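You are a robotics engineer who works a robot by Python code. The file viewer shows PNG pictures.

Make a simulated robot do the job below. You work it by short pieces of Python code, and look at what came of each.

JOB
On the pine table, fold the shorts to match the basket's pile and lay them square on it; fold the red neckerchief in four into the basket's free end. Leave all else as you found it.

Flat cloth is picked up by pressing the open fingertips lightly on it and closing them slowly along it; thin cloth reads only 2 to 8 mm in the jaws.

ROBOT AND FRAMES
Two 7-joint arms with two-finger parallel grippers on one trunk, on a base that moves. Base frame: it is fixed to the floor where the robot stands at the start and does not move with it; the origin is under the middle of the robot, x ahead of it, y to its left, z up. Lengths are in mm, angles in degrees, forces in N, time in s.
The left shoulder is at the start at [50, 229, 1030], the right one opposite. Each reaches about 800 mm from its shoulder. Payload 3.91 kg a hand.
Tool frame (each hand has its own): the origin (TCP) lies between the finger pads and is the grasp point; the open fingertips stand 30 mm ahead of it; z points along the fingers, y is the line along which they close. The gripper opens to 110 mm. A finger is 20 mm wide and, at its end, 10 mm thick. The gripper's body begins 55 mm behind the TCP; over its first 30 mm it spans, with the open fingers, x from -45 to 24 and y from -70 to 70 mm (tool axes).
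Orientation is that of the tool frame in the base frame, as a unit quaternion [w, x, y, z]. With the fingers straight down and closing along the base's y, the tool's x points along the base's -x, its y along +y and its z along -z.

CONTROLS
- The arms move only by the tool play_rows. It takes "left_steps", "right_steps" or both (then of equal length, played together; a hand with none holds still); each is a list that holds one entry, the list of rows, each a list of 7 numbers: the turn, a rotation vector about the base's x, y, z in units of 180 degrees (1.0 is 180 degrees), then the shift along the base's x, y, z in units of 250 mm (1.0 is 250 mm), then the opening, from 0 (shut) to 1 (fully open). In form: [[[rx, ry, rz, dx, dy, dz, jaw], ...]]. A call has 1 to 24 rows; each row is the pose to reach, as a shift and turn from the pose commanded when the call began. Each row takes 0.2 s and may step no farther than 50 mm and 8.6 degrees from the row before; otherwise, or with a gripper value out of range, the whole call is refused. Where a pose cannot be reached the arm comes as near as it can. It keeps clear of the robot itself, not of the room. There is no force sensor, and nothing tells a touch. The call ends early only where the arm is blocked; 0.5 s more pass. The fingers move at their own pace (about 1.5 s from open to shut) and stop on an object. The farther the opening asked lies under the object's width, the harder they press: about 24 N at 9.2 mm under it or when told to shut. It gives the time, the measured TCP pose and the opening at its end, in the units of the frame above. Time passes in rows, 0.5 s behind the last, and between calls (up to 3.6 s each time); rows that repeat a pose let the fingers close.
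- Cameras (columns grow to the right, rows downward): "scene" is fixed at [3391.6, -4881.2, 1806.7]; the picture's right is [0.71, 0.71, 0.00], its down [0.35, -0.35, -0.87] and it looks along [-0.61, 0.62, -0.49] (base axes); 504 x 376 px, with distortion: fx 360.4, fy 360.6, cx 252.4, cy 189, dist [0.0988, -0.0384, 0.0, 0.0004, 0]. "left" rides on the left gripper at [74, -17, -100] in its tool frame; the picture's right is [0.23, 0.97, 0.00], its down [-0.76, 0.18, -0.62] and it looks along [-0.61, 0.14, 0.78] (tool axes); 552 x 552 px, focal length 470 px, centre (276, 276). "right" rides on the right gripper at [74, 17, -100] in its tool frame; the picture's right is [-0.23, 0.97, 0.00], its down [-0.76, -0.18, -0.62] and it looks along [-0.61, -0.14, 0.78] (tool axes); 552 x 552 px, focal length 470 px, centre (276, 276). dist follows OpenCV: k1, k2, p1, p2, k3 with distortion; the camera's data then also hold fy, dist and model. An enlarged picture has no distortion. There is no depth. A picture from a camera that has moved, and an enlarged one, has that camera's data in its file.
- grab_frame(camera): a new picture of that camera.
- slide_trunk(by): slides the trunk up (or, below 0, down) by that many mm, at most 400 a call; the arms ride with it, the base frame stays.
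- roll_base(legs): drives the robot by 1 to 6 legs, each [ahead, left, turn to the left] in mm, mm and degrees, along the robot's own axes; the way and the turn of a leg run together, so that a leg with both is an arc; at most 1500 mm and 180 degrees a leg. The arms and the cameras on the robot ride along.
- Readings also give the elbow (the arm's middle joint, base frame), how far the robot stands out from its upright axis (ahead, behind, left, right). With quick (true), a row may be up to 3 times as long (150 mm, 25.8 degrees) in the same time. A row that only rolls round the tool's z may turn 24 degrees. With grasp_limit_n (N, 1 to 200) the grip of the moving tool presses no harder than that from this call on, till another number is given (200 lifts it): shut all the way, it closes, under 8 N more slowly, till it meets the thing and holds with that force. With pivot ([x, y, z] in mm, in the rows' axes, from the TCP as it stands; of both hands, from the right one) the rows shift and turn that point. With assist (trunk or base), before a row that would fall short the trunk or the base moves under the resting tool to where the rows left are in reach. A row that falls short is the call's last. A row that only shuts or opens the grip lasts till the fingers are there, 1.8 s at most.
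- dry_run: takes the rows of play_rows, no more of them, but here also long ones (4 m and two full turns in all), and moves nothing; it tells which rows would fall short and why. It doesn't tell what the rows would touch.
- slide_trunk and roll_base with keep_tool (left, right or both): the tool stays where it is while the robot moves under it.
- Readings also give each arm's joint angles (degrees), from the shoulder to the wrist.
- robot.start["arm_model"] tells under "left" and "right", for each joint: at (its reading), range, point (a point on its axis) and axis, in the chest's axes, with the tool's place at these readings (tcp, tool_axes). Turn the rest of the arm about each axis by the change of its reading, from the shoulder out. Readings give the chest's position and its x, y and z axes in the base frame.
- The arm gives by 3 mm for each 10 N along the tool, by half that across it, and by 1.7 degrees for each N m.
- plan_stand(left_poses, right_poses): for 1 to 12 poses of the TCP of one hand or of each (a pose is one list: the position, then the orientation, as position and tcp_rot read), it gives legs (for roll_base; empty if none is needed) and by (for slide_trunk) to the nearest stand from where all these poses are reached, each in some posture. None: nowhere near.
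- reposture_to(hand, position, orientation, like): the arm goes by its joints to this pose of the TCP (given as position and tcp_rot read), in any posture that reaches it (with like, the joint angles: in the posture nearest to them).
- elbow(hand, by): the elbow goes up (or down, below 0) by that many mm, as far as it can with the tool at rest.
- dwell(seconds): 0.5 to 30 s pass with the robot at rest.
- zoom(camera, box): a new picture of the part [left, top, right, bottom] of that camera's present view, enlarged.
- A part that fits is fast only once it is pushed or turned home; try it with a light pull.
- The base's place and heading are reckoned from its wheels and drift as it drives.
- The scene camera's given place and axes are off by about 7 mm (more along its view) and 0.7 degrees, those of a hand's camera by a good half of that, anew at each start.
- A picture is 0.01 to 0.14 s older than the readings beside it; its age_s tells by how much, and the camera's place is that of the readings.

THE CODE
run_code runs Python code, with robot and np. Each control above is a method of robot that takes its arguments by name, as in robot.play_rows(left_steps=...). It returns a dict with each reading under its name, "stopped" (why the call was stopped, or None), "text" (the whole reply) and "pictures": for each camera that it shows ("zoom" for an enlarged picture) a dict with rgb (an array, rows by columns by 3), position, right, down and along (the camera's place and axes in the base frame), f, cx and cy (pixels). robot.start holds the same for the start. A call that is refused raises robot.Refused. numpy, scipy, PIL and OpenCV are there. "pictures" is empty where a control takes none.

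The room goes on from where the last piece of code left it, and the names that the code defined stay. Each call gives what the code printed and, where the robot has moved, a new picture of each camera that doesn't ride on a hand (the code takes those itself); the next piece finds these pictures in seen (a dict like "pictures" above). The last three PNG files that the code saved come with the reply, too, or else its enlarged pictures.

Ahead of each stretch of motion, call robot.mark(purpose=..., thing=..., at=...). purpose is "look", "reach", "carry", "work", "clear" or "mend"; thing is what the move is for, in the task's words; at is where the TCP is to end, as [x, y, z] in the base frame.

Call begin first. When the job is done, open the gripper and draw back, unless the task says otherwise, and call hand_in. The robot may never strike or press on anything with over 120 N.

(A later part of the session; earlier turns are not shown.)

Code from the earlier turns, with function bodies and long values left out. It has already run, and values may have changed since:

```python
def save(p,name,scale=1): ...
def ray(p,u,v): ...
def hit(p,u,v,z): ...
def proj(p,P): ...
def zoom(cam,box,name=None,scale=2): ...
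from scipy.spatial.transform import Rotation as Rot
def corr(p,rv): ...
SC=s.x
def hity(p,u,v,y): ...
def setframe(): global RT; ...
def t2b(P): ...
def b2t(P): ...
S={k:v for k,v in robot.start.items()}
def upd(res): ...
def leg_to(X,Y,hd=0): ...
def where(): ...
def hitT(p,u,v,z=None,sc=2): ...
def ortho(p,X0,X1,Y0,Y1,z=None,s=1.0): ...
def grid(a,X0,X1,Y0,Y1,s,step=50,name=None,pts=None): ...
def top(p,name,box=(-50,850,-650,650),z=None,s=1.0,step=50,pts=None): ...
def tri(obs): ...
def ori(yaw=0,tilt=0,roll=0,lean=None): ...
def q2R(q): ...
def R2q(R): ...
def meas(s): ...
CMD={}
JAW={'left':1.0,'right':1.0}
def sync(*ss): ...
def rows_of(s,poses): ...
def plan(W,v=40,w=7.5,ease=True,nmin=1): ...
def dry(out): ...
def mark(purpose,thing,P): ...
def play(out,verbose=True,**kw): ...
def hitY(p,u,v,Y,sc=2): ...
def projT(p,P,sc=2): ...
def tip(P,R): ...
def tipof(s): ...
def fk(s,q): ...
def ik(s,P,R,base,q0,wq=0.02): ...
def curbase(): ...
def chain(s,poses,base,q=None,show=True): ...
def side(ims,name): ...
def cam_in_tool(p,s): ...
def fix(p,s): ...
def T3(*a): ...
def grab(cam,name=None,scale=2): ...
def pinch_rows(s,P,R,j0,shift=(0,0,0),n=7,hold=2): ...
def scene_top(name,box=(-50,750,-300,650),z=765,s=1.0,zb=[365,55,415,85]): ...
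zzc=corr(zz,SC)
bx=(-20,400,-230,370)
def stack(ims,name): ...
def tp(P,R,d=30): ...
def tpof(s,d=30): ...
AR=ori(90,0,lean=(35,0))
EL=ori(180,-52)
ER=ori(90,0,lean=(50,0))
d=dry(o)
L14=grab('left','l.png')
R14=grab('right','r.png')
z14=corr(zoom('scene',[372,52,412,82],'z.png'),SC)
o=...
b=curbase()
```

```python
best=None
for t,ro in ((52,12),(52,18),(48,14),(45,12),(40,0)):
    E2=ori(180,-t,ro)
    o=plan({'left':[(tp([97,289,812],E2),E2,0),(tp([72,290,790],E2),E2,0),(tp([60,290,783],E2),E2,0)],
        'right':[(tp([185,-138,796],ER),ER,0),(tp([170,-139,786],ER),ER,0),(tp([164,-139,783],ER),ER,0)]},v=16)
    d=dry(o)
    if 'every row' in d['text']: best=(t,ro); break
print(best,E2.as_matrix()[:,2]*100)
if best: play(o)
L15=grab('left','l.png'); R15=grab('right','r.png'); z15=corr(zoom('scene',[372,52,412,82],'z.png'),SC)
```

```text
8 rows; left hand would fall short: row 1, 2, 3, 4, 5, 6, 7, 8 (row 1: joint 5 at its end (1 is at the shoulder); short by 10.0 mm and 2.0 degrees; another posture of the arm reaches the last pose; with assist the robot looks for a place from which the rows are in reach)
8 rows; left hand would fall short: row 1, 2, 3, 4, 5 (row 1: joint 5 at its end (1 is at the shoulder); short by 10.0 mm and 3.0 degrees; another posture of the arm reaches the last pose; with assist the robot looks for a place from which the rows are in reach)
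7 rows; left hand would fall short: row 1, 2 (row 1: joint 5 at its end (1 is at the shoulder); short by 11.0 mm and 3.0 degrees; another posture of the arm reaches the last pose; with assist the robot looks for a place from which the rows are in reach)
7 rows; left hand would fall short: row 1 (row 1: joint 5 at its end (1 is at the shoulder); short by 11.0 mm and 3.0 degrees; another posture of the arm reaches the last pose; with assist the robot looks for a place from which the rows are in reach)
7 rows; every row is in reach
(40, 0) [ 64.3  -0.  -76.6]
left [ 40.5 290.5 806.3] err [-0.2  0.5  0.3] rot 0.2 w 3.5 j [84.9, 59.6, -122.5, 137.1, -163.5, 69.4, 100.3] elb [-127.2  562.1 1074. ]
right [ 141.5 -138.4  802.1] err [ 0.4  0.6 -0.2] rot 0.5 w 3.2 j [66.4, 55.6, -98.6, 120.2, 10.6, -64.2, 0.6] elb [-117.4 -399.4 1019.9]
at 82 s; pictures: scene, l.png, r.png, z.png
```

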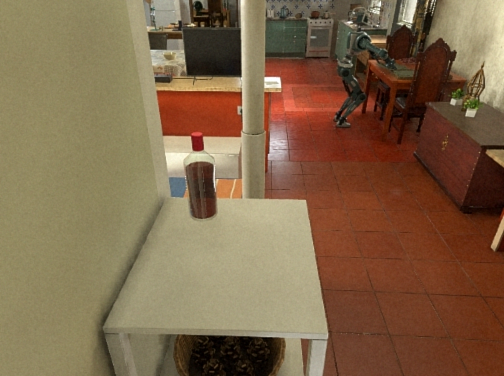

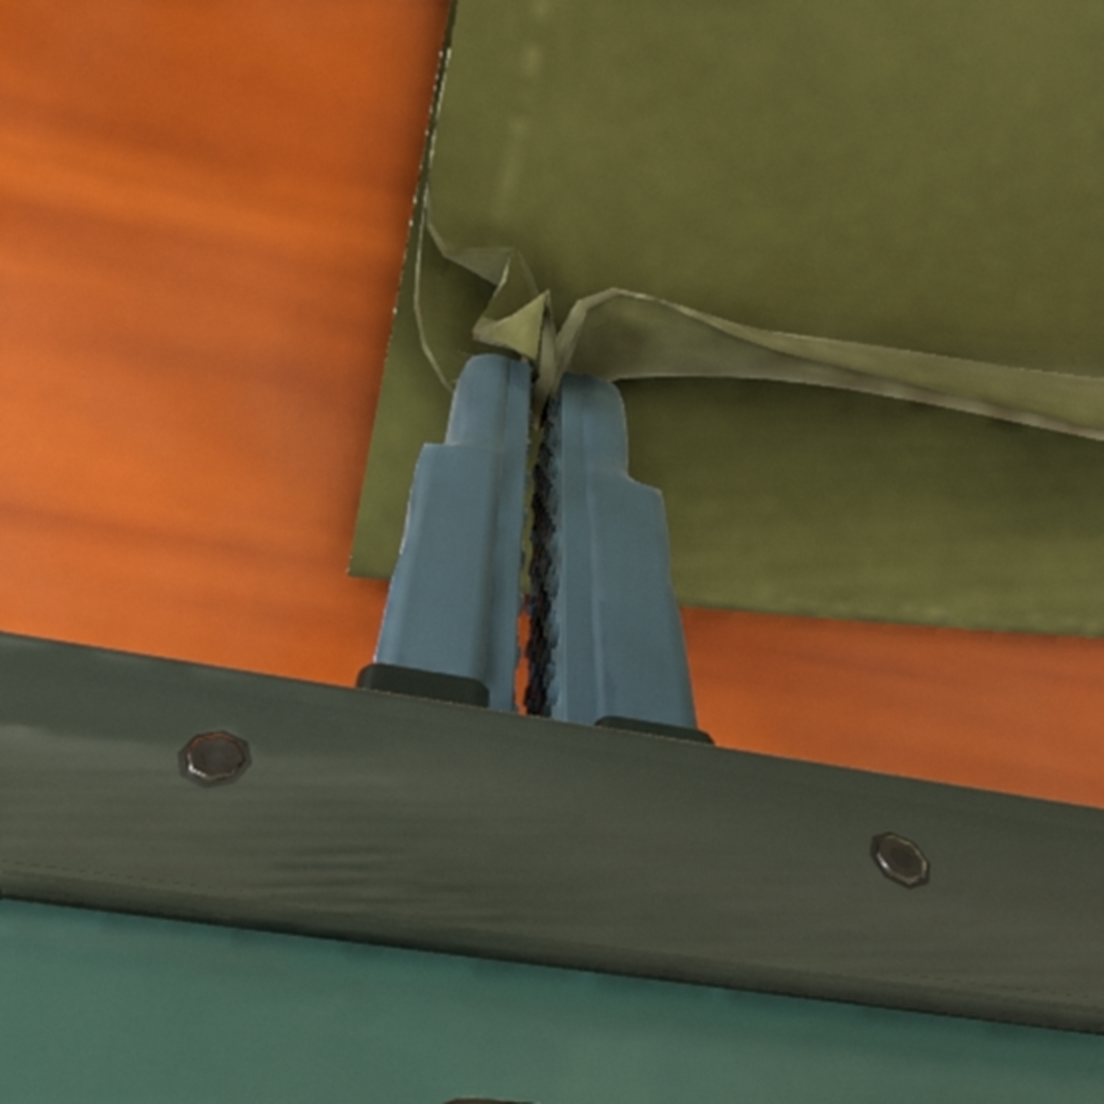

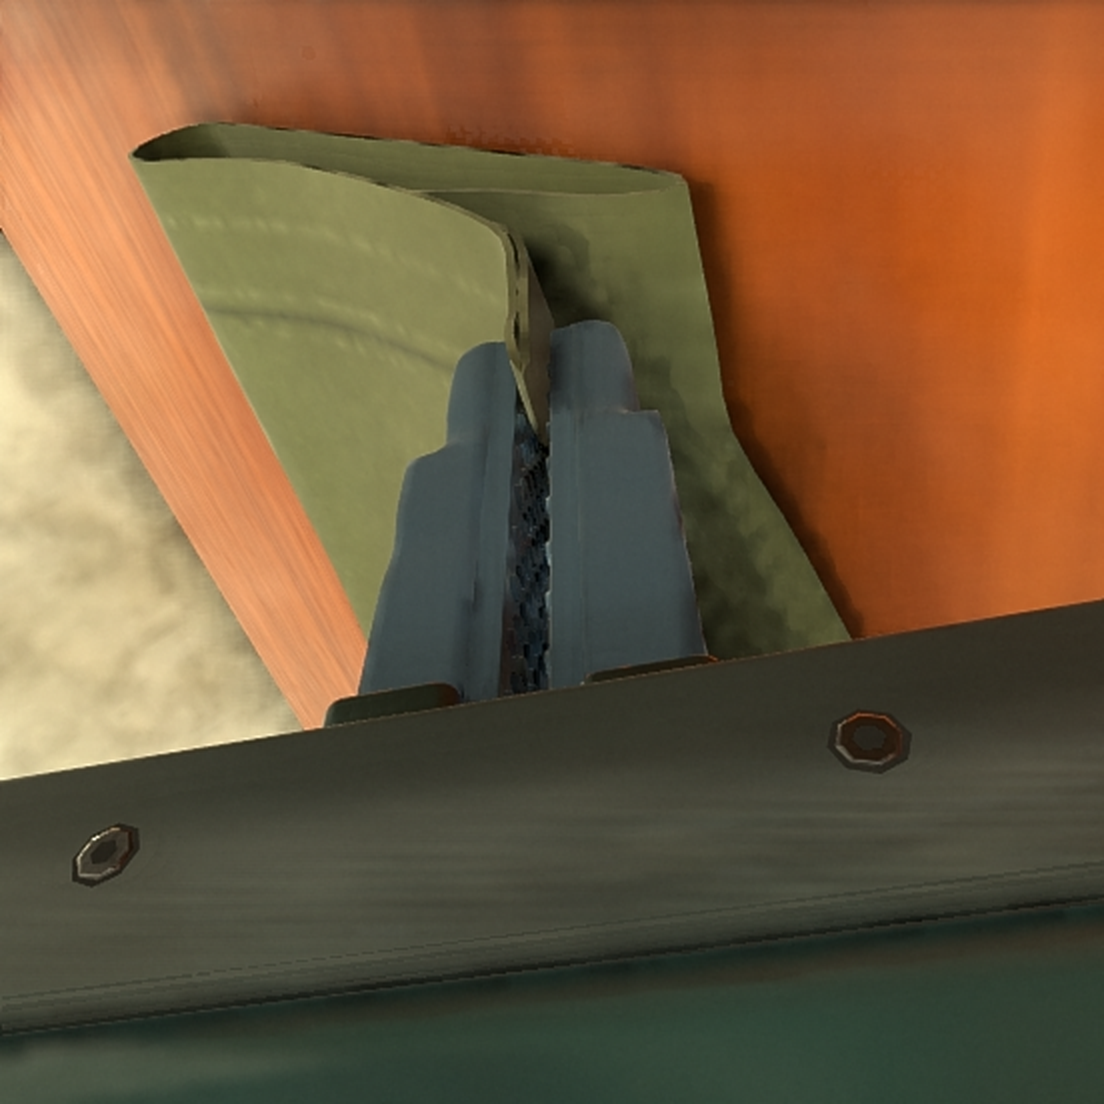

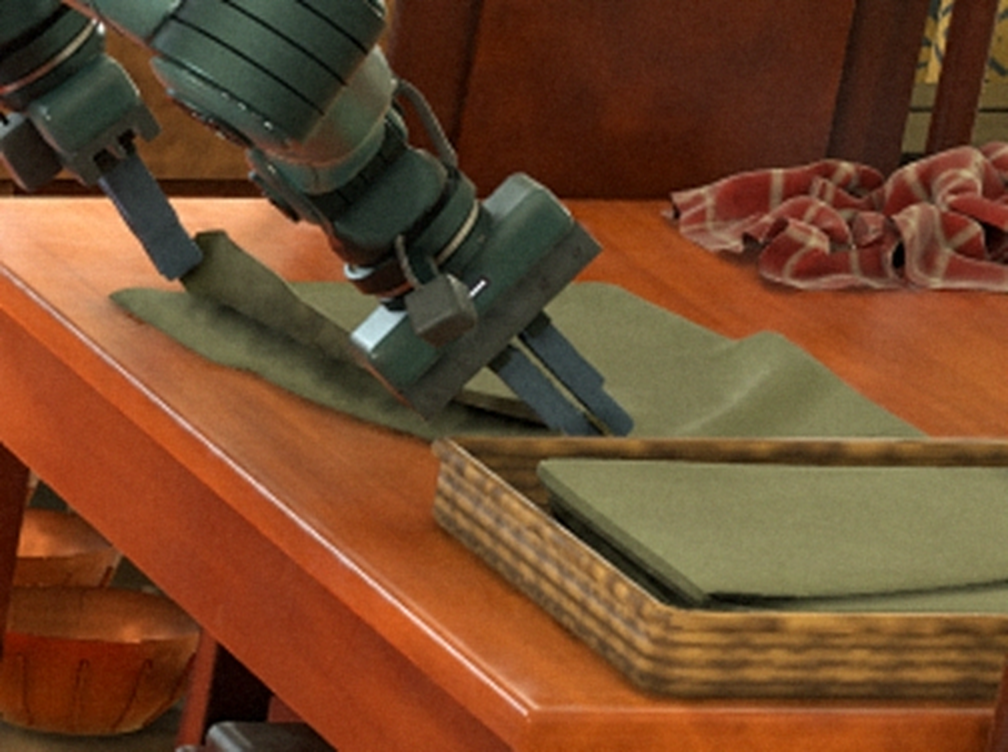

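```python
print('fold',[hitT(z15,u,v,775) for u,v in[(775,333),(850,385),(925,433)]])
E2=CMD['left'][1]
o={'left':[(CMD['left'][0]+[0,0,k],E2,j) for k,j in((1,0.14),(2,0.27),(4,0.35))],'right':[(CMD['right'][0]+[-k,0,k],ER,j) for k,j in((1,0.1),(3,0.2),(6,0.25))]}
_c=dict(CMD); _j=dict(JAW)
for s in o: CMD[s]=o[s][-1][:2]; JAW[s]=o[s][-1][2]
o2=plan({'left':[(tp([40,290,815],ori(180,-28)),ori(180,-28),0.45),([100,250,930],ori(180,-28),0.8),([170,215,1030],ori(180,-28),0.9)],
         'right':[(tp([135,-139,815],ER),ori(90,0,lean=(42,0)),0.3),([95,-90,930],ori(45,0,lean=(20,0)),0.7),([70,-40,1020],ori(0,0),0.9)]},v=[18,40,40],w=8)
CMD.update(_c); JAW.update(_j)
o={s:o[s]+o2[s] for s in o}
d=dry(o)
mark('clear','shorts',[170,215,1030])
if 'every row' in d['text']: play(o)
L16=grab('left','l.png'); R16=grab('right','r.png')
A=top(L16,None,box=bx,z=770,s=1.5); B=top(R16,None,box=bx,z=770,s=1.5); stack([A,B],'t.png')
```

```text
fold [array([337.9, 136. , 775. ]), array([333.6,   5.3, 775. ]), array([ 332.7, -110.2,  775. ])]
19 rows; every row is in reach
left [ 169.6  215.2 1030.9] err [-0.4  0.2  0.9] rot 0.3 w 98.0 j [113.6, 38.5, -100.8, 106.2, -97.3, 77.6, 68.3] elb [ -62.2  481.2 1196.8]
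right [  70.   -39.7 1020.5] err [-0.   0.3  0.5] rot 0.1 w 98.8 j [99.0, 34.8, -80.1, 106.4, 101.6, -102.1, 73.9] elb [ -30.4 -315.2 1142.9]
at 87 s; pictures: scene, l.png, r.png, t.png
```

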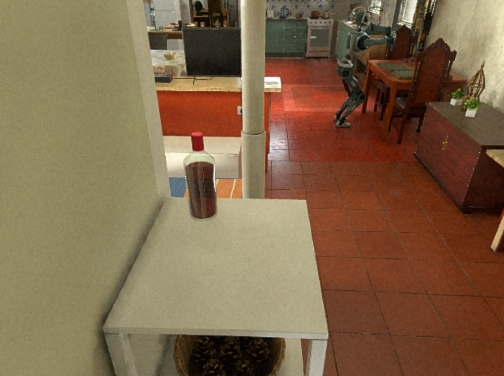

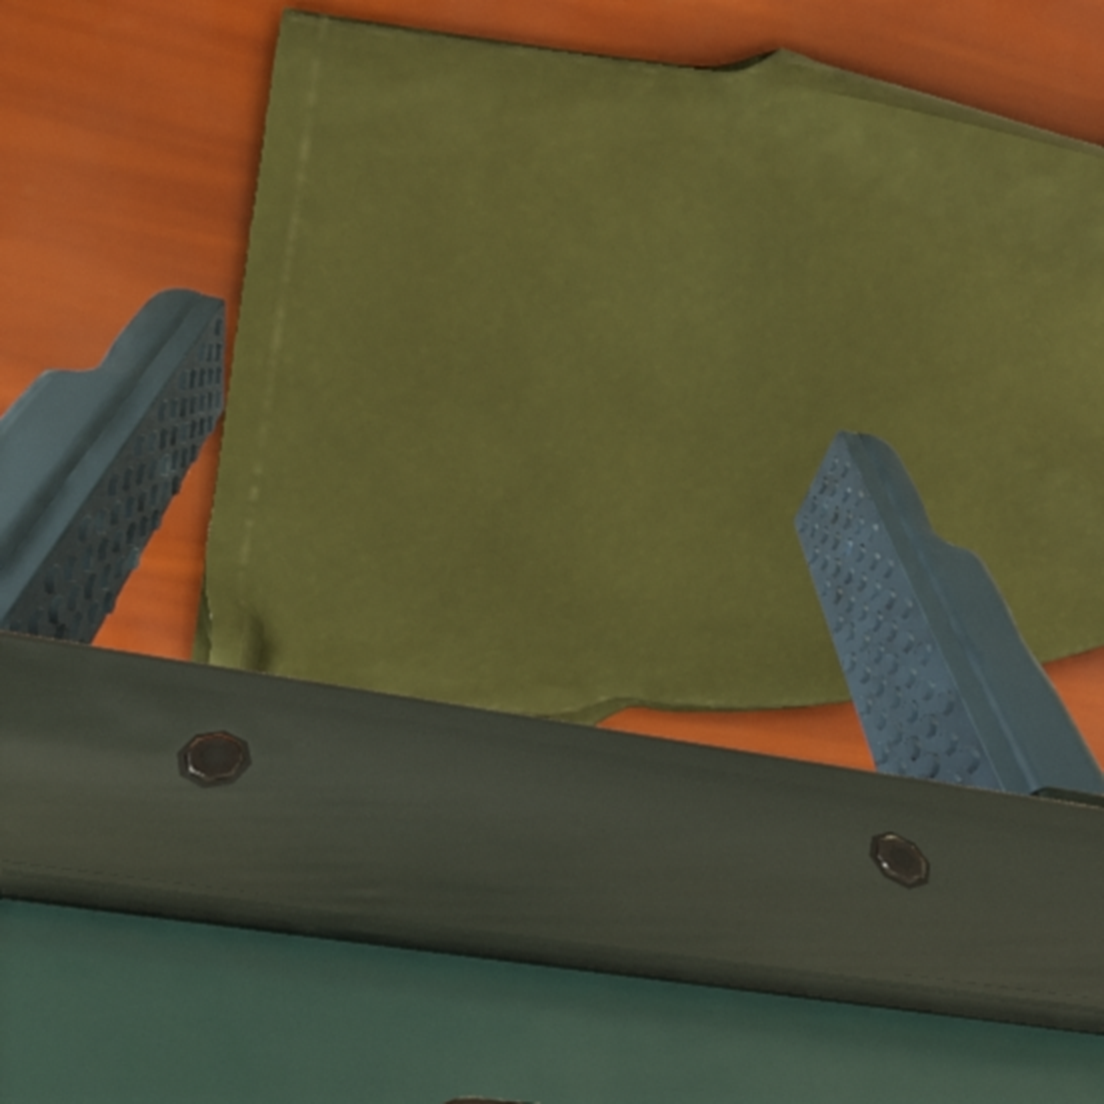

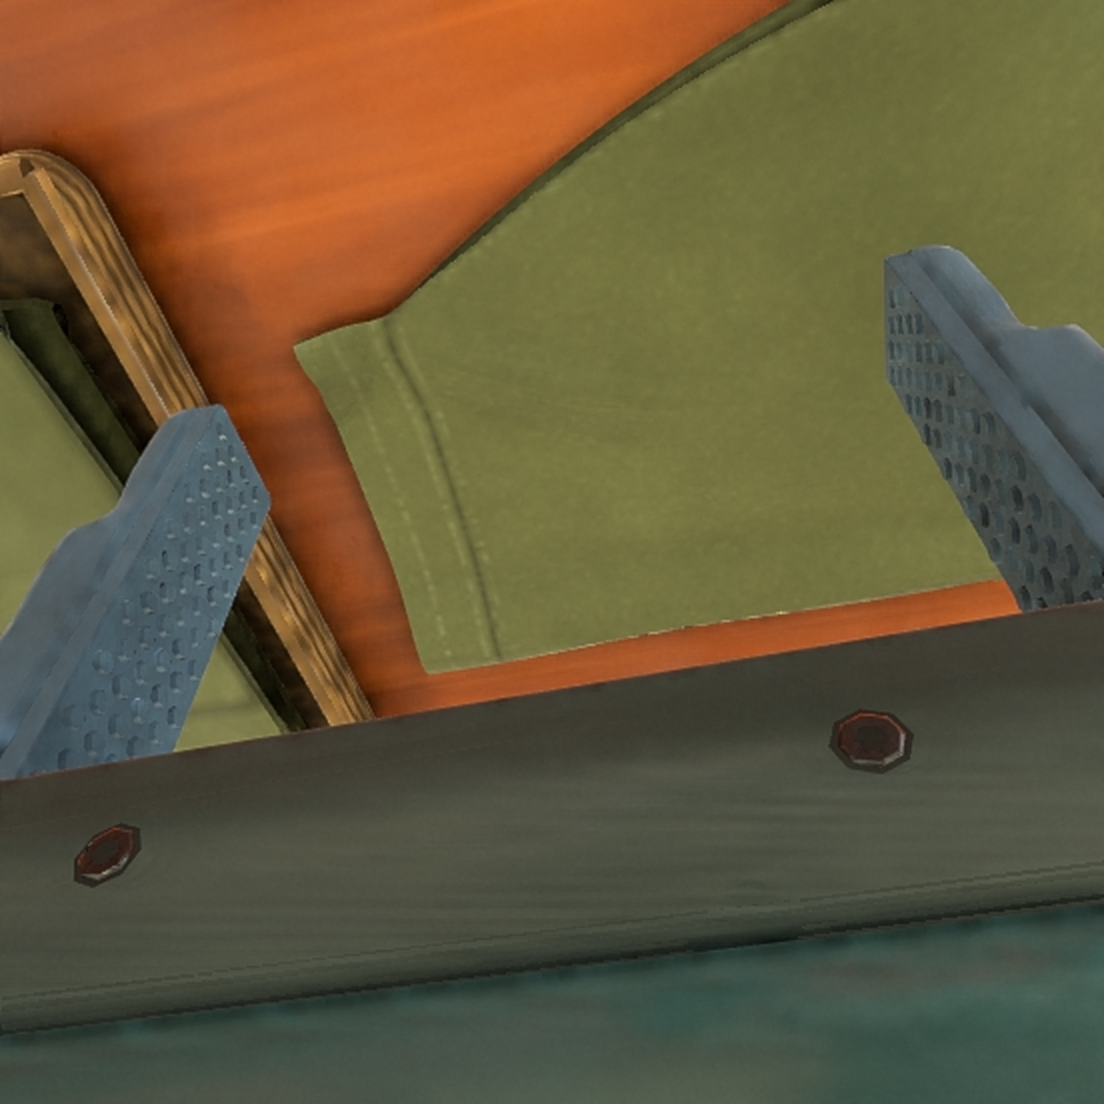

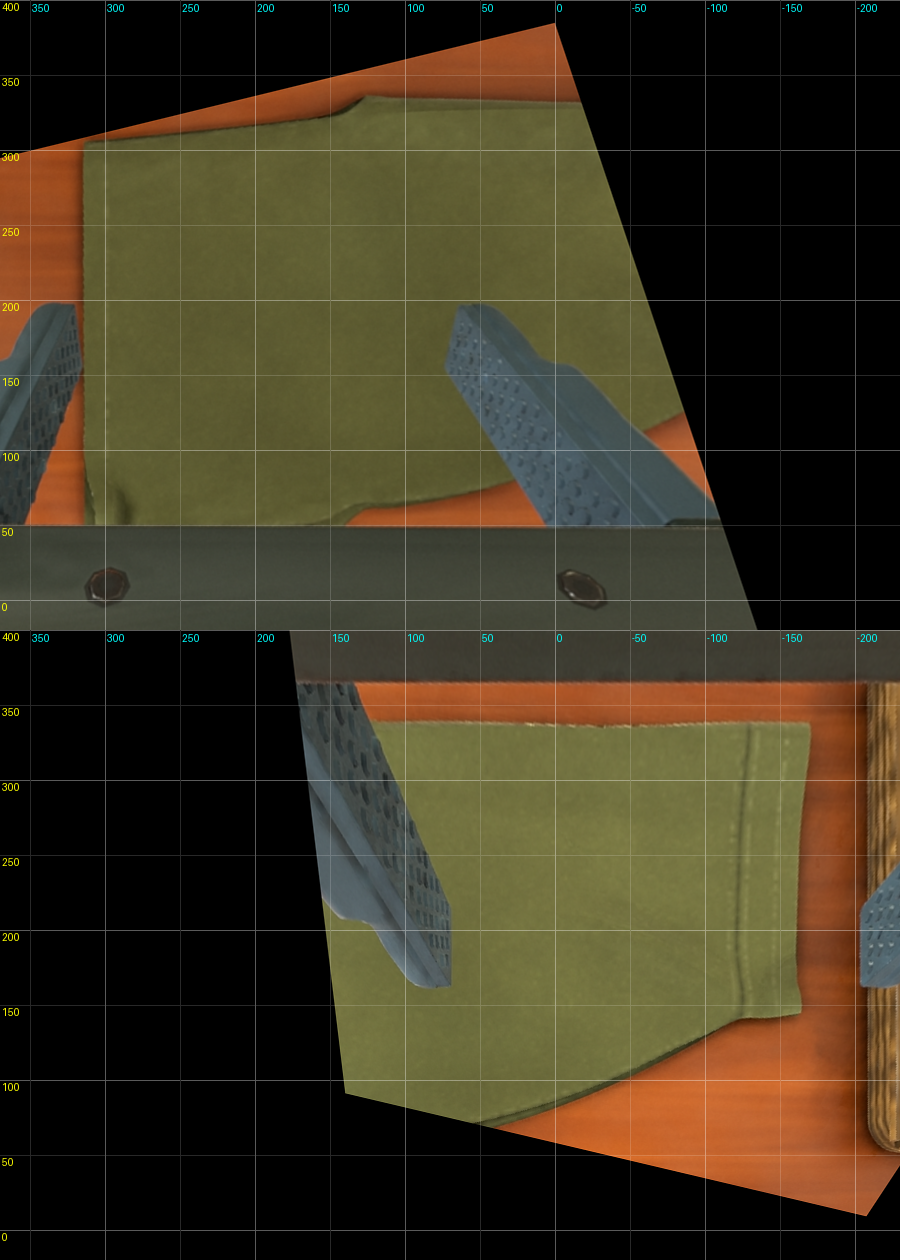

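```python
def carry_poses(k_list):
    pass
b=curbase(); print(b)
def flip(q): 
    q=np.array(q,float).copy(); q[4]=(q[4]+360)%360-180; q[5]=-q[5]; q[6]=(q[6]+360)%360-180; return q
def pair(c,ang,z,lean,half=119):
    "centre c=(X,Y); ang 0: left hand far; lean: fingers swing toward the waist half"
    u=np.array([np.cos(np.radians(ang)),np.sin(np.radians(ang)),0]); C=np.array([c[0],c[1],z])
    ln=(lean,ang-90)
    A=ori(180+ang,0,lean=ln); B=ori(ang,0,lean=ln)
    return (tp(C+u*half,A),A,0),(tp(C-u*half,B),B,0)
for bz in (1100,1160):
  b1=(-255,75,0,bz); b2=(-290,-270,0,bz)
  seq1=[pair((196,110),0,765,0),pair((196,110),0,920,0),pair((196,105),10,1060,0),pair((210,50),50,1095,8),pair((300,-40),90,1095,20)]
  seq2=[pair((400,-385),90,1070,25),pair((300,-385),90,975,30),pair((190,-385),90,890,40),pair((105,-385),90,815,48)]
  print('--',bz)
  for s,i,q in(('left',0,np.array(S['left_joint angles'])),('left',0,flip(S['left_joint angles'])),('right',1,np.array(S['right_joint angles']))):
    q=chain(s,[p[i] for p in seq1],b1,q); q=chain(s,[p[i] for p in seq2],b2,q); print()
```

```text
(np.float64(-343.5693595729087), np.float64(77.24212039205926), np.float64(0.29999999999999716), 1098.7)
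-- 1100
left [315. 110. 795.] q [  83.    5. -102.   52.  -88.   76.   47.] err 0.0 0.0 elb [ 102.6  310.4 1056.9]
left [315. 110. 950.] q [ 97.   7. -96.  56. -81.  90.  49.] err 0.0 0.0 elb [ 102.9  323.2 1136.8]
left [ 313.2  125.7 1090. ] q [110.   5. -91.  46. -76. 104.  53.] err 0.0 0.0 elb [  87.7  309.5 1204.1]
left [ 283.3  143.8 1124.7] q [115.  17. -91.  66. -72.  98. 101.] err 0.0 0.0 elb [  69.9  374.5 1226.5]
left [ 289.7   79.  1123.2] q [118.   8. -95.  69. -81.  89. 150.] err 0.0 0.0 elb [  68.3  329.5 1245.6]
left [ 387.3 -266.  1097.2] q [108. -18. -98.   8. -85.  82. 116.] err 2.8 0.3 elb [  36.5 -153.9 1185.6]
left [ 285. -266. 1001.] q [ 108.   11. -103.   81. -100.   74.  162.] err 0.0 0.0 elb [  54.5    1.3 1189.5]
left [ 170.7 -266.   913. ] q [  67.   16.  -76.  113. -149.  103.  172.] err 0.0 0.0 elb [ 41.5  25.9 986.9]
left [  82.7 -266.   835.1] q [  54.   17.  -81.  124. -164.  107.  172.] err 26.4 8.0 elb [  4.7  32.6 923.2]

left [315. 110. 795.] q [  83.    5. -102.   52.   92.  -76. -133.] err 0.0 0.0 elb [ 102.6  310.5 1056.9]
left [315. 110. 950.] q [  97.    7.  -96.   56.   99.  -90. -131.] err 0.0 0.0 elb [ 102.9  323.2 1136.8]
left [ 313.2  125.7 1090. ] q [ 110.    5.  -91.   46.  104. -104. -127.] err 0.0 0.0 elb [  87.7  309.6 1204.1]
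left [ 283.3  143.8 1124.7] q [115.  17. -91.  66. 108. -98. -79.] err 0.0 0.0 elb [  69.9  374.5 1226.5]
left [ 289.7   79.  1123.2] q [118.   8. -95.  69.  99. -89. -30.] err 0.0 0.0 elb [  68.3  329.6 1245.6]
left [ 387.3 -266.  1097.2] q [108. -18. -99.   8.  95. -82. -64.] err 2.8 0.3 elb [  36.5 -153.9 1185.6]
left [ 285. -266. 1001.] q [ 111.   11. -108.   81.   84.  -70.  -17.] err 0.0 0.0 elb [  49.6   -3.2 1205.9]
left [ 170.7 -266.   913. ] q [ 105.   13. -113.  113.   56.  -76.   19.] err 0.0 0.0 elb [  57.3   11.8 1173.2]
left [  82.7 -266.   835.1] q [  94.    4. -122.  124.   35.  -93.   43.] err 0.0 0.0 elb [  70.5  -37.6 1109.1]

right [ 77. 110. 795.] q [ 75.  10. -97. 105.  74. -84.  97.] err 0.0 0.0 elb [  93.2 -188.2 1020. ]
right [ 77. 110. 950.] q [ 90.  10. -82. 109.  92. -97.  99.] err 0.0 0.0 elb [ 103.9 -186.9 1100.8]
right [  78.8   84.3 1090. ] q [ 102.   11.  -68.  103.  108. -110.   87.] err 0.0 0.0 elb [  94.6 -195.5 1171. ]
right [ 130.3  -38.5 1124.7] q [ 109.   30.  -72.  105.  107. -115.   29.] err 0.0 0.0 elb [  54.5 -293.8 1198. ]
right [ 289.7 -159.  1123.2] q [ 107.   42.  -78.   86.   87. -100.  -47.] err 0.0 0.0 elb [  26.5 -346.8 1175.8]
right [ 387.3 -504.  1097.2] q [104.  24. -82.  48.  80. -86. -66.] err 0.0 0.0 elb [  41.8 -607.6 1172.9]
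right [ 285. -504. 1001.] q [ 94.  48. -84.  97.  71. -79. -40.] err 0.0 0.0 elb [ -18.2 -715.7 1118.3]
right [ 170.7 -504.   913. ] q [ 81.  64. -89. 131.  44. -73. -17.] err 0.0 0.0 elb [ -90.2 -770.1 1076.5]
right [  82.7 -504.   835.1] q [  62.   70. -100.  144.    5.  -73.    2.] err 0.0 0.0 elb [-133.5 -784.6 1040.1]

-- 1160
left [315. 110. 795.] q [  76.    1. -102.   43.  -90.   71.   44.] err 0.0 0.0 elb [  95.4  291.3 1081.6]
left [315. 110. 950.] q [ 91.   7. -97.  57. -85.  85.  49.] err 0.0 0.0 elb [ 105.   323.8 1165.3]
left [ 313.2  125.7 1090. ] q [104.   8. -92.  54. -78.  98.  57.] err 0.0 0.0 elb [  95.6  328.2 1234.9]
left [ 283.3  143.8 1124.7] q [109.  20. -91.  74. -76.  92. 105.] err 0.0 0.0 elb [  77.4  390.5 1256.3]
left [ 289.7   79.  1123.2] q [112.  11. -95.  76. -87.  86. 155.] err 0.0 0.0 elb [  81.8  342.  1273.2]
left [ 387.3 -266.  1097.2] q [103.  -8. -98.  28. -90.  77. 127.] err 0.0 0.0 elb [  56.4 -105.1 1227.4]
left [ 285. -266. 1001.] q [ 100.   12. -103.   82. -108.   71.  166.] err 0.0 0.0 elb [  63.3    2.9 1210.9]
left [ 170.7 -266.   913. ] q [  60.   17.  -79.  111. -157.   97.  172.] err 0.0 0.0 elb [  23.5   29.9 1011.5]
left [  82.7 -266.   835.1] q [  51.   19.  -84.  117. -164.   98.  172.] err 36.3 11.8 elb [ -4.8  42.1 974.7]

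left [315. 110. 795.] q [  76.    1. -103.   43.   90.  -71. -136.] err 0.0 0.0 elb [  95.4  291.4 1081.6]
left [315. 110. 950.] q [  91.    7.  -97.   57.   95.  -85. -131.] err 0.0 0.0 elb [ 105.   323.8 1165.3]
left [ 313.2  125.7 1090. ] q [ 104.    8.  -92.   54.  102.  -98. -123.] err 0.0 0.0 elb [  95.6  328.3 1234.9]
left [ 283.3  143.8 1124.7] q [109.  20. -91.  74. 104. -92. -75.] err 0.0 0.0 elb [  77.4  390.6 1256.3]
left [ 289.7   79.  1123.2] q [112.  11. -95.  76.  93. -86. -25.] err 0.0 0.0 elb [  81.8  342.  1273.2]
left [ 387.3 -266.  1097.2] q [103.  -8. -98.  28.  90. -77. -53.] err 0.0 0.0 elb [  56.5 -105.  1227.4]
left [ 285. -266. 1001.] q [ 100.   12. -103.   82.   72.  -71.  -14.] err 0.0 0.0 elb [  63.3    2.9 1210.8]
left [ 170.7 -266.   913. ] q [  91.   14. -111.  111.   43.  -80.   18.] err 0.0 0.0 elb [  65.3   16.6 1159.9]
left [  82.7 -266.   835.1] q [  79.    7. -122.  118.   22.  -94.   37.] err 0.0 0.0 elb [  61.7  -20.9 1088.4]

right [ 77. 110. 795.] q [  69.    9. -101.  100.   67.  -80.   95.] err 0.0 0.0 elb [  82.2 -184.5 1045.6]
right [ 77. 110. 950.] q [ 83.  10. -87. 109.  84. -94.  98.] err 0.0 0.0 elb [ 101.5 -189.2 1123.5]
right [  78.8   84.3 1090. ] q [  95.   13.  -73.  108.  101. -106.   88.] err 0.0 0.0 elb [  99.7 -203.4 1195.2]
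right [ 130.3  -38.5 1124.7] q [  97.   31.  -69.  112.   99. -115.   32.] err 0.0 0.0 elb [  67.1 -297.8 1202.4]
right [ 289.7 -159.  1123.2] q [ 97.  45. -74.  92.  81. -97. -44.] err 0.0 0.0 elb [  27.1 -357.8 1193.1]
right [ 387.3 -504.  1097.2] q [ 96.  27. -77.  56.  74. -83. -63.] err 0.0 0.0 elb [  42.5 -624.2 1191.9]
right [ 285. -504. 1001.] q [ 83.  48. -80.  98.  63. -76. -39.] err 0.0 0.0 elb [ -20.1 -717.2 1137.4]
right [ 170.7 -504.   913. ] q [ 67.  63. -85. 127.  33. -69. -15.] err 0.0 0.0 elb [ -93.6 -766.  1098.4]
right [  82.7 -504.   835.1] q [ 47.  67. -95. 135.  -6. -69.   4.] err 0.0 0.0 elb [-137.8 -775.9 1063.2]
at 87 s; pictures: none, as the robot has not moved
```

```python
GL=ori(180,0); GR=ori(0,0)
mark('reach','shorts',tp([316,110,762],GL))
r=upd(robot.roll_base(legs=[leg_to(-255,75)])); print(r['stopped'],r.get('cut short')); sync()
def repost(s,P,R,like):
    r=upd(robot.reposture_to(hand=s,position=[float(v) for v in t2b(P)],orientation=R2q(Rot.from_matrix(RT)*R),like=[float(v) for v in like])); print(r['stopped']); sync(s); return r
try:
    repost('left',[316,125,930],GL,[95,9,-96,56,99,-88,-131])
except robot.Refused as e: print('REF',e)
where()
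zoom('scene',[350,20,440,88],'z.png')
L17=grab('left','l.png')
```

```text
None None
None
base T [-255.5   72.3    0. ] hd 0.0 chest z 1098.2 stands [670.0, 300.0, 330.0, 450.0] t 93.6
left [316.3 124.7 930.2] w 98.0 j [93.9, 10.3, -92.9, 58.8, 94.5, -90.2, -131.6] elb [ 103.2  335.7 1118. ]
right [ 158.6  -44.  1020.4] w 98.8 j [99.0, 34.8, -80.0, 106.4, 101.6, -102.2, 73.8] elb [  57.2 -319.2 1143.2]
at 94 s; pictures: scene, z.png, l.png
```

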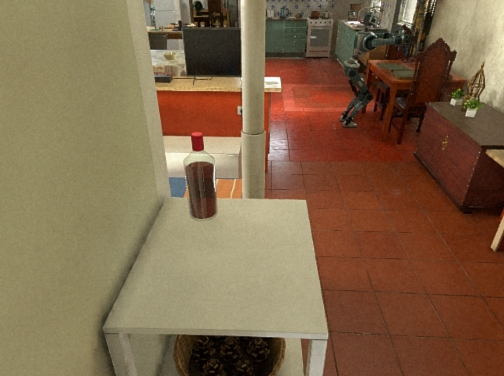

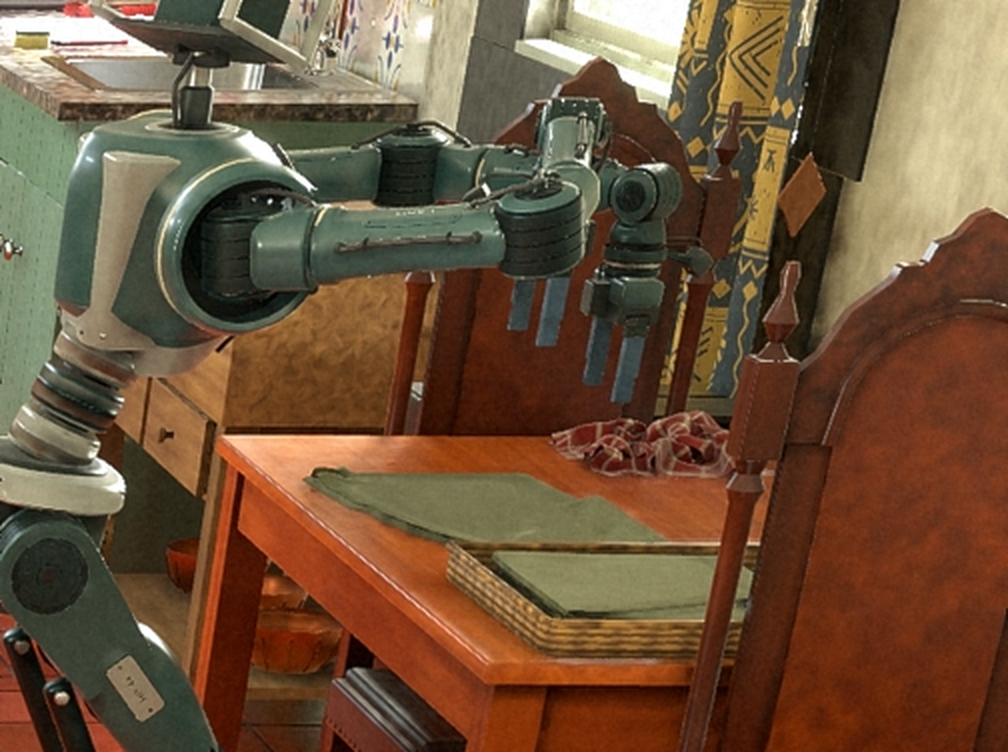

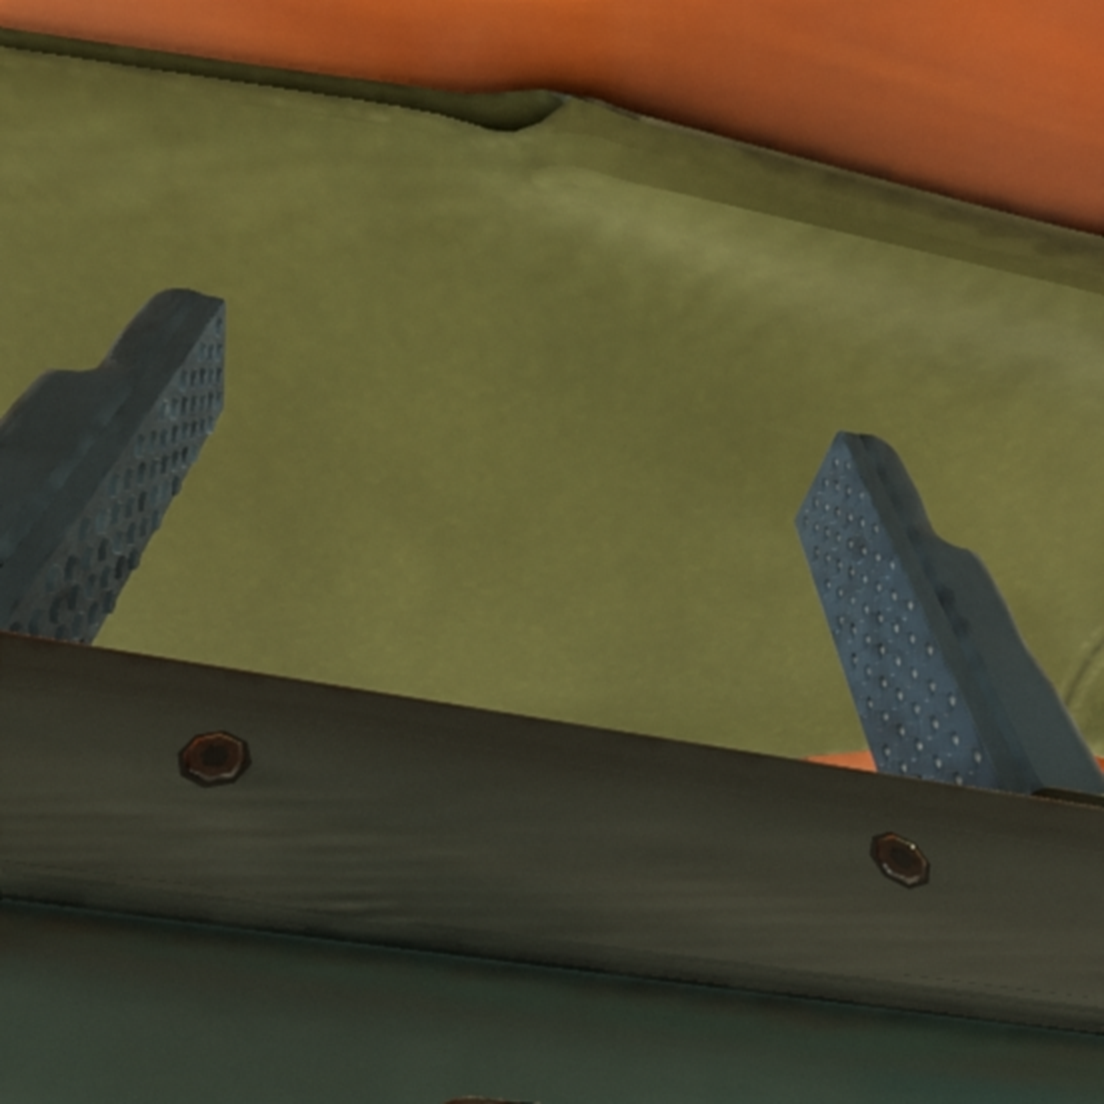

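```python
print('crotch',tri([(L16,781,49),(L17,562,96)]))
o=plan({'left':[(tp([316,112,850],GL),GL,0.7),(tp([316,108,805],GL),GL,0.55)],'right':[(tp([90,70,870],GR),GR,0.7),(tp([78,108,805],GR),GR,0.55)]})
d=dry(o)
if 'every row' in d['text']: play(o)
L18=grab('left','l.png'); R18=grab('right','r.png')
A=top(L18,None,box=(220,420,10,210),z=770,s=2.6,step=25); B=top(R18,None,box=(0,200,10,210),z=768,s=2.6,step=25); side([A,B],'t.png')
```

```text
crotch (array([335.4, 124.9, 770.7]), [1.0, 1.0])
8 rows; every row is in reach
left [316.4 107.9 834.7] err [ 0.4 -0.1 -0.3] rot 0.1 w 60.8 j [84.7, 6.5, -96.0, 54.3, 89.5, -81.7, -131.8] elb [ 102.8  314.9 1068.9]
right [ 78.  108.1 834.9] err [-0.   0.1 -0.1] rot 0.2 w 60.8 j [82.0, 9.6, -96.3, 106.7, 80.4, -85.0, 98.2] elb [ 100.1 -190.  1054. ]
at 96 s; pictures: scene, l.png, r.png, t.png
```

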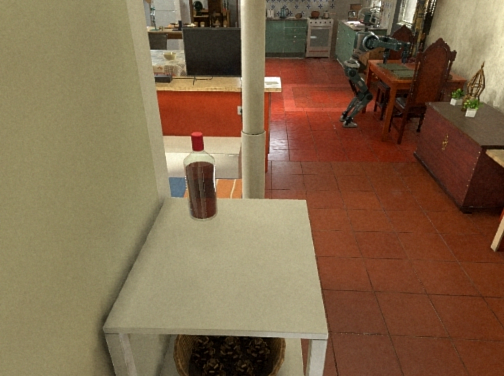

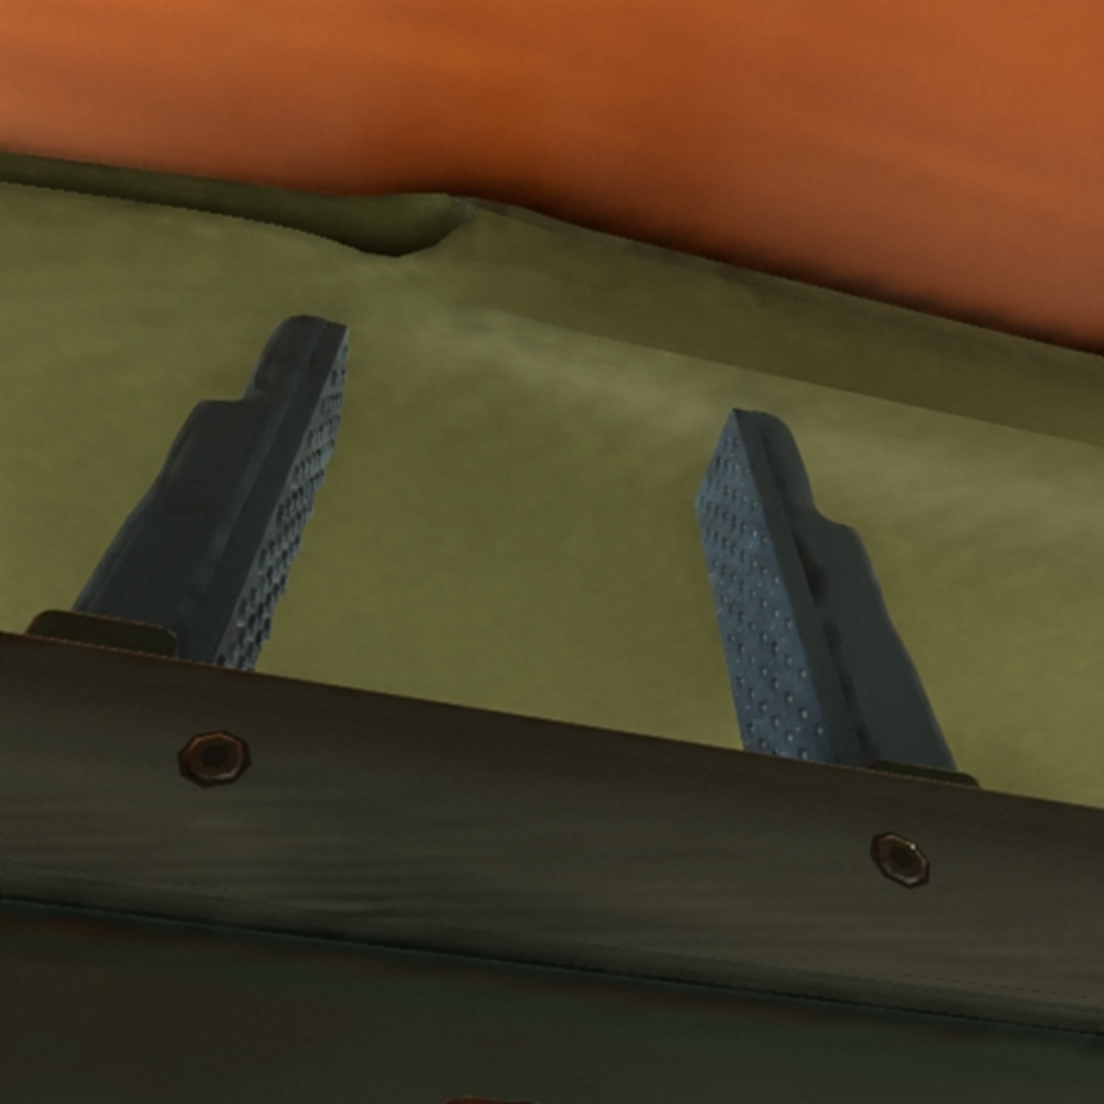

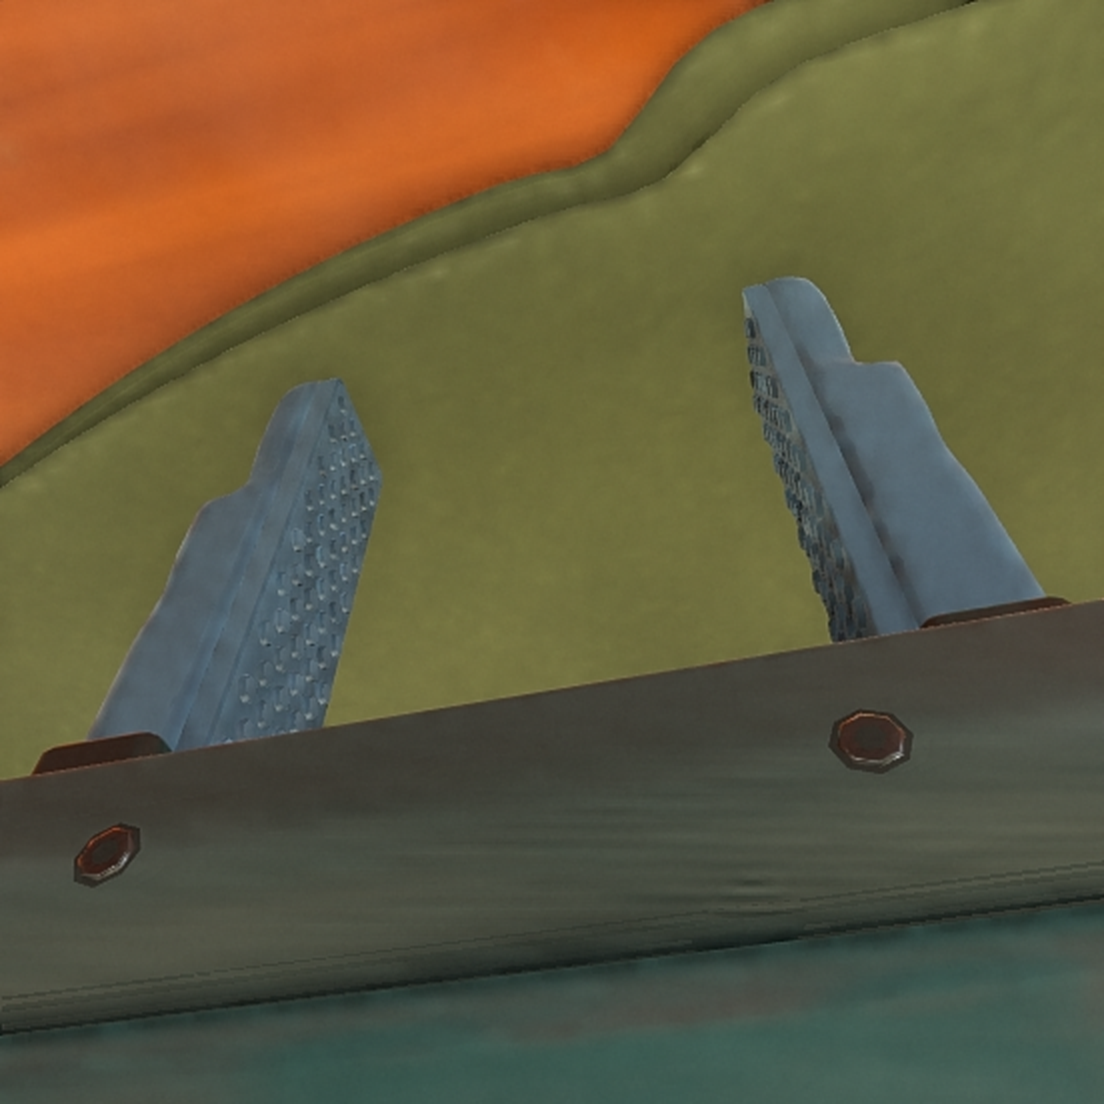

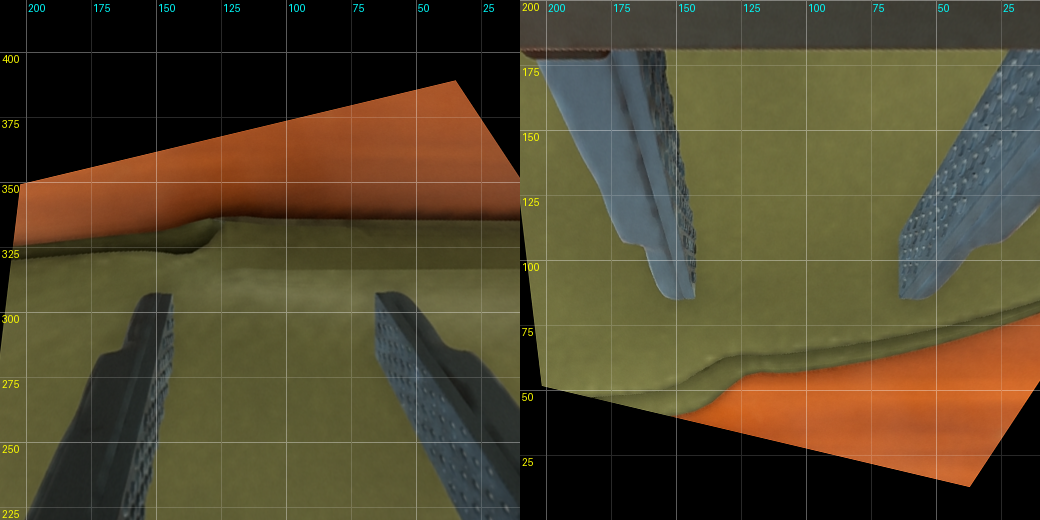

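```python
o=plan({'left':[(tp([315,108,778],GL),GL,0.55),(tp([315,108,762],GL),GL,0.55)],'right':[(tp([78,108,778],GR),GR,0.55),(tp([78,108,763],GR),GR,0.55)]},v=[16,8])
play(o); print(tpof('left'),tpof('right'))
def close_rows(s,j0,n=8,shift=(0,0,0),dz=0,hold=1):
    P,R=CMD[s]; out=[(P+np.array(shift,float)*k/n+[0,0,dz*k/n],R,j0*(1-k/n)) for k in range(1,n+1)]
    return out+[out[-1]]*hold
```

```text
left [315.  108.3 795.4] err [0.  0.3 3.4] rot 0.3 w 60.8 j [80.5, 5.4, -96.5, 51.6, 87.1, -78.2, -133.0] elb [ 100.   309.5 1045.9]
right [ 77.8 107.8 796. ] err [-0.2 -0.2  3. ] rot 0.3 w 60.5 j [78.0, 9.3, -99.7, 104.5, 75.6, -81.8, 97.4] elb [  96.8 -189.4 1032. ]
[315.1 108.3 765.4] [ 77.8 107.9 766. ]
at 97 s; pictures: scene
```

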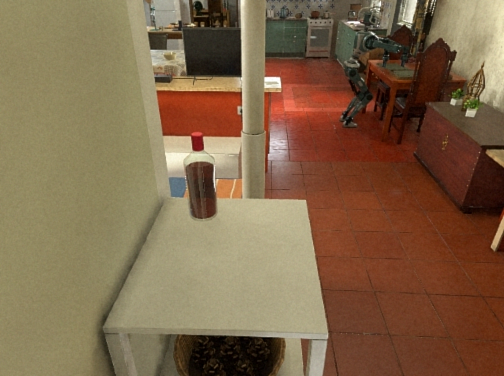

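```python
o={s:close_rows(s,0.55,n=9,dz=-1.0,hold=1) for s in('left','right')}
play(o); print(S['time'])
mark('work','shorts',tp([315,108,1060],GL))
o=plan({'left':[(tp([315,108,810],GL),GL,0)],'right':[(tp([78,108,811],GR),GR,0)]},v=14)
play(o)
L19=grab('left','l.png'); R19=grab('right','r.png'); zoom('scene',[372,52,412,82],'z.png')
```

```text
left [314.8 108.  795.1] err [-0.2  0.   4.1] rot 0.4 w 8.0 j [80.5, 5.3, -96.5, 51.6, 86.8, -78.4, -133.2] elb [ 100.6  308.6 1045.8]
right [ 78.1 109.3 795.7] err [0.1 1.3 3.7] rot 0.7 w 12.0 j [78.1, 9.0, -99.7, 104.5, 75.0, -82.0, 97.9] elb [  96.7 -187.8 1031.9]
100.9
left [314.9 107.9 839.2] err [-0.1 -0.1 -0.8] rot 0.5 w 7.5 j [85.5, 6.8, -96.3, 55.2, 90.0, -82.0, -131.7] elb [ 104.2  316.6 1072.1]
right [ 77.8 107.9 840.4] err [-0.2 -0.1 -0.6] rot 0.2 w 12.0 j [82.9, 9.6, -95.9, 107.1, 81.2, -85.5, 98.4] elb [ 100.8 -190.6 1058. ]
at 103 s; pictures: scene, l.png, r.png, z.png
```

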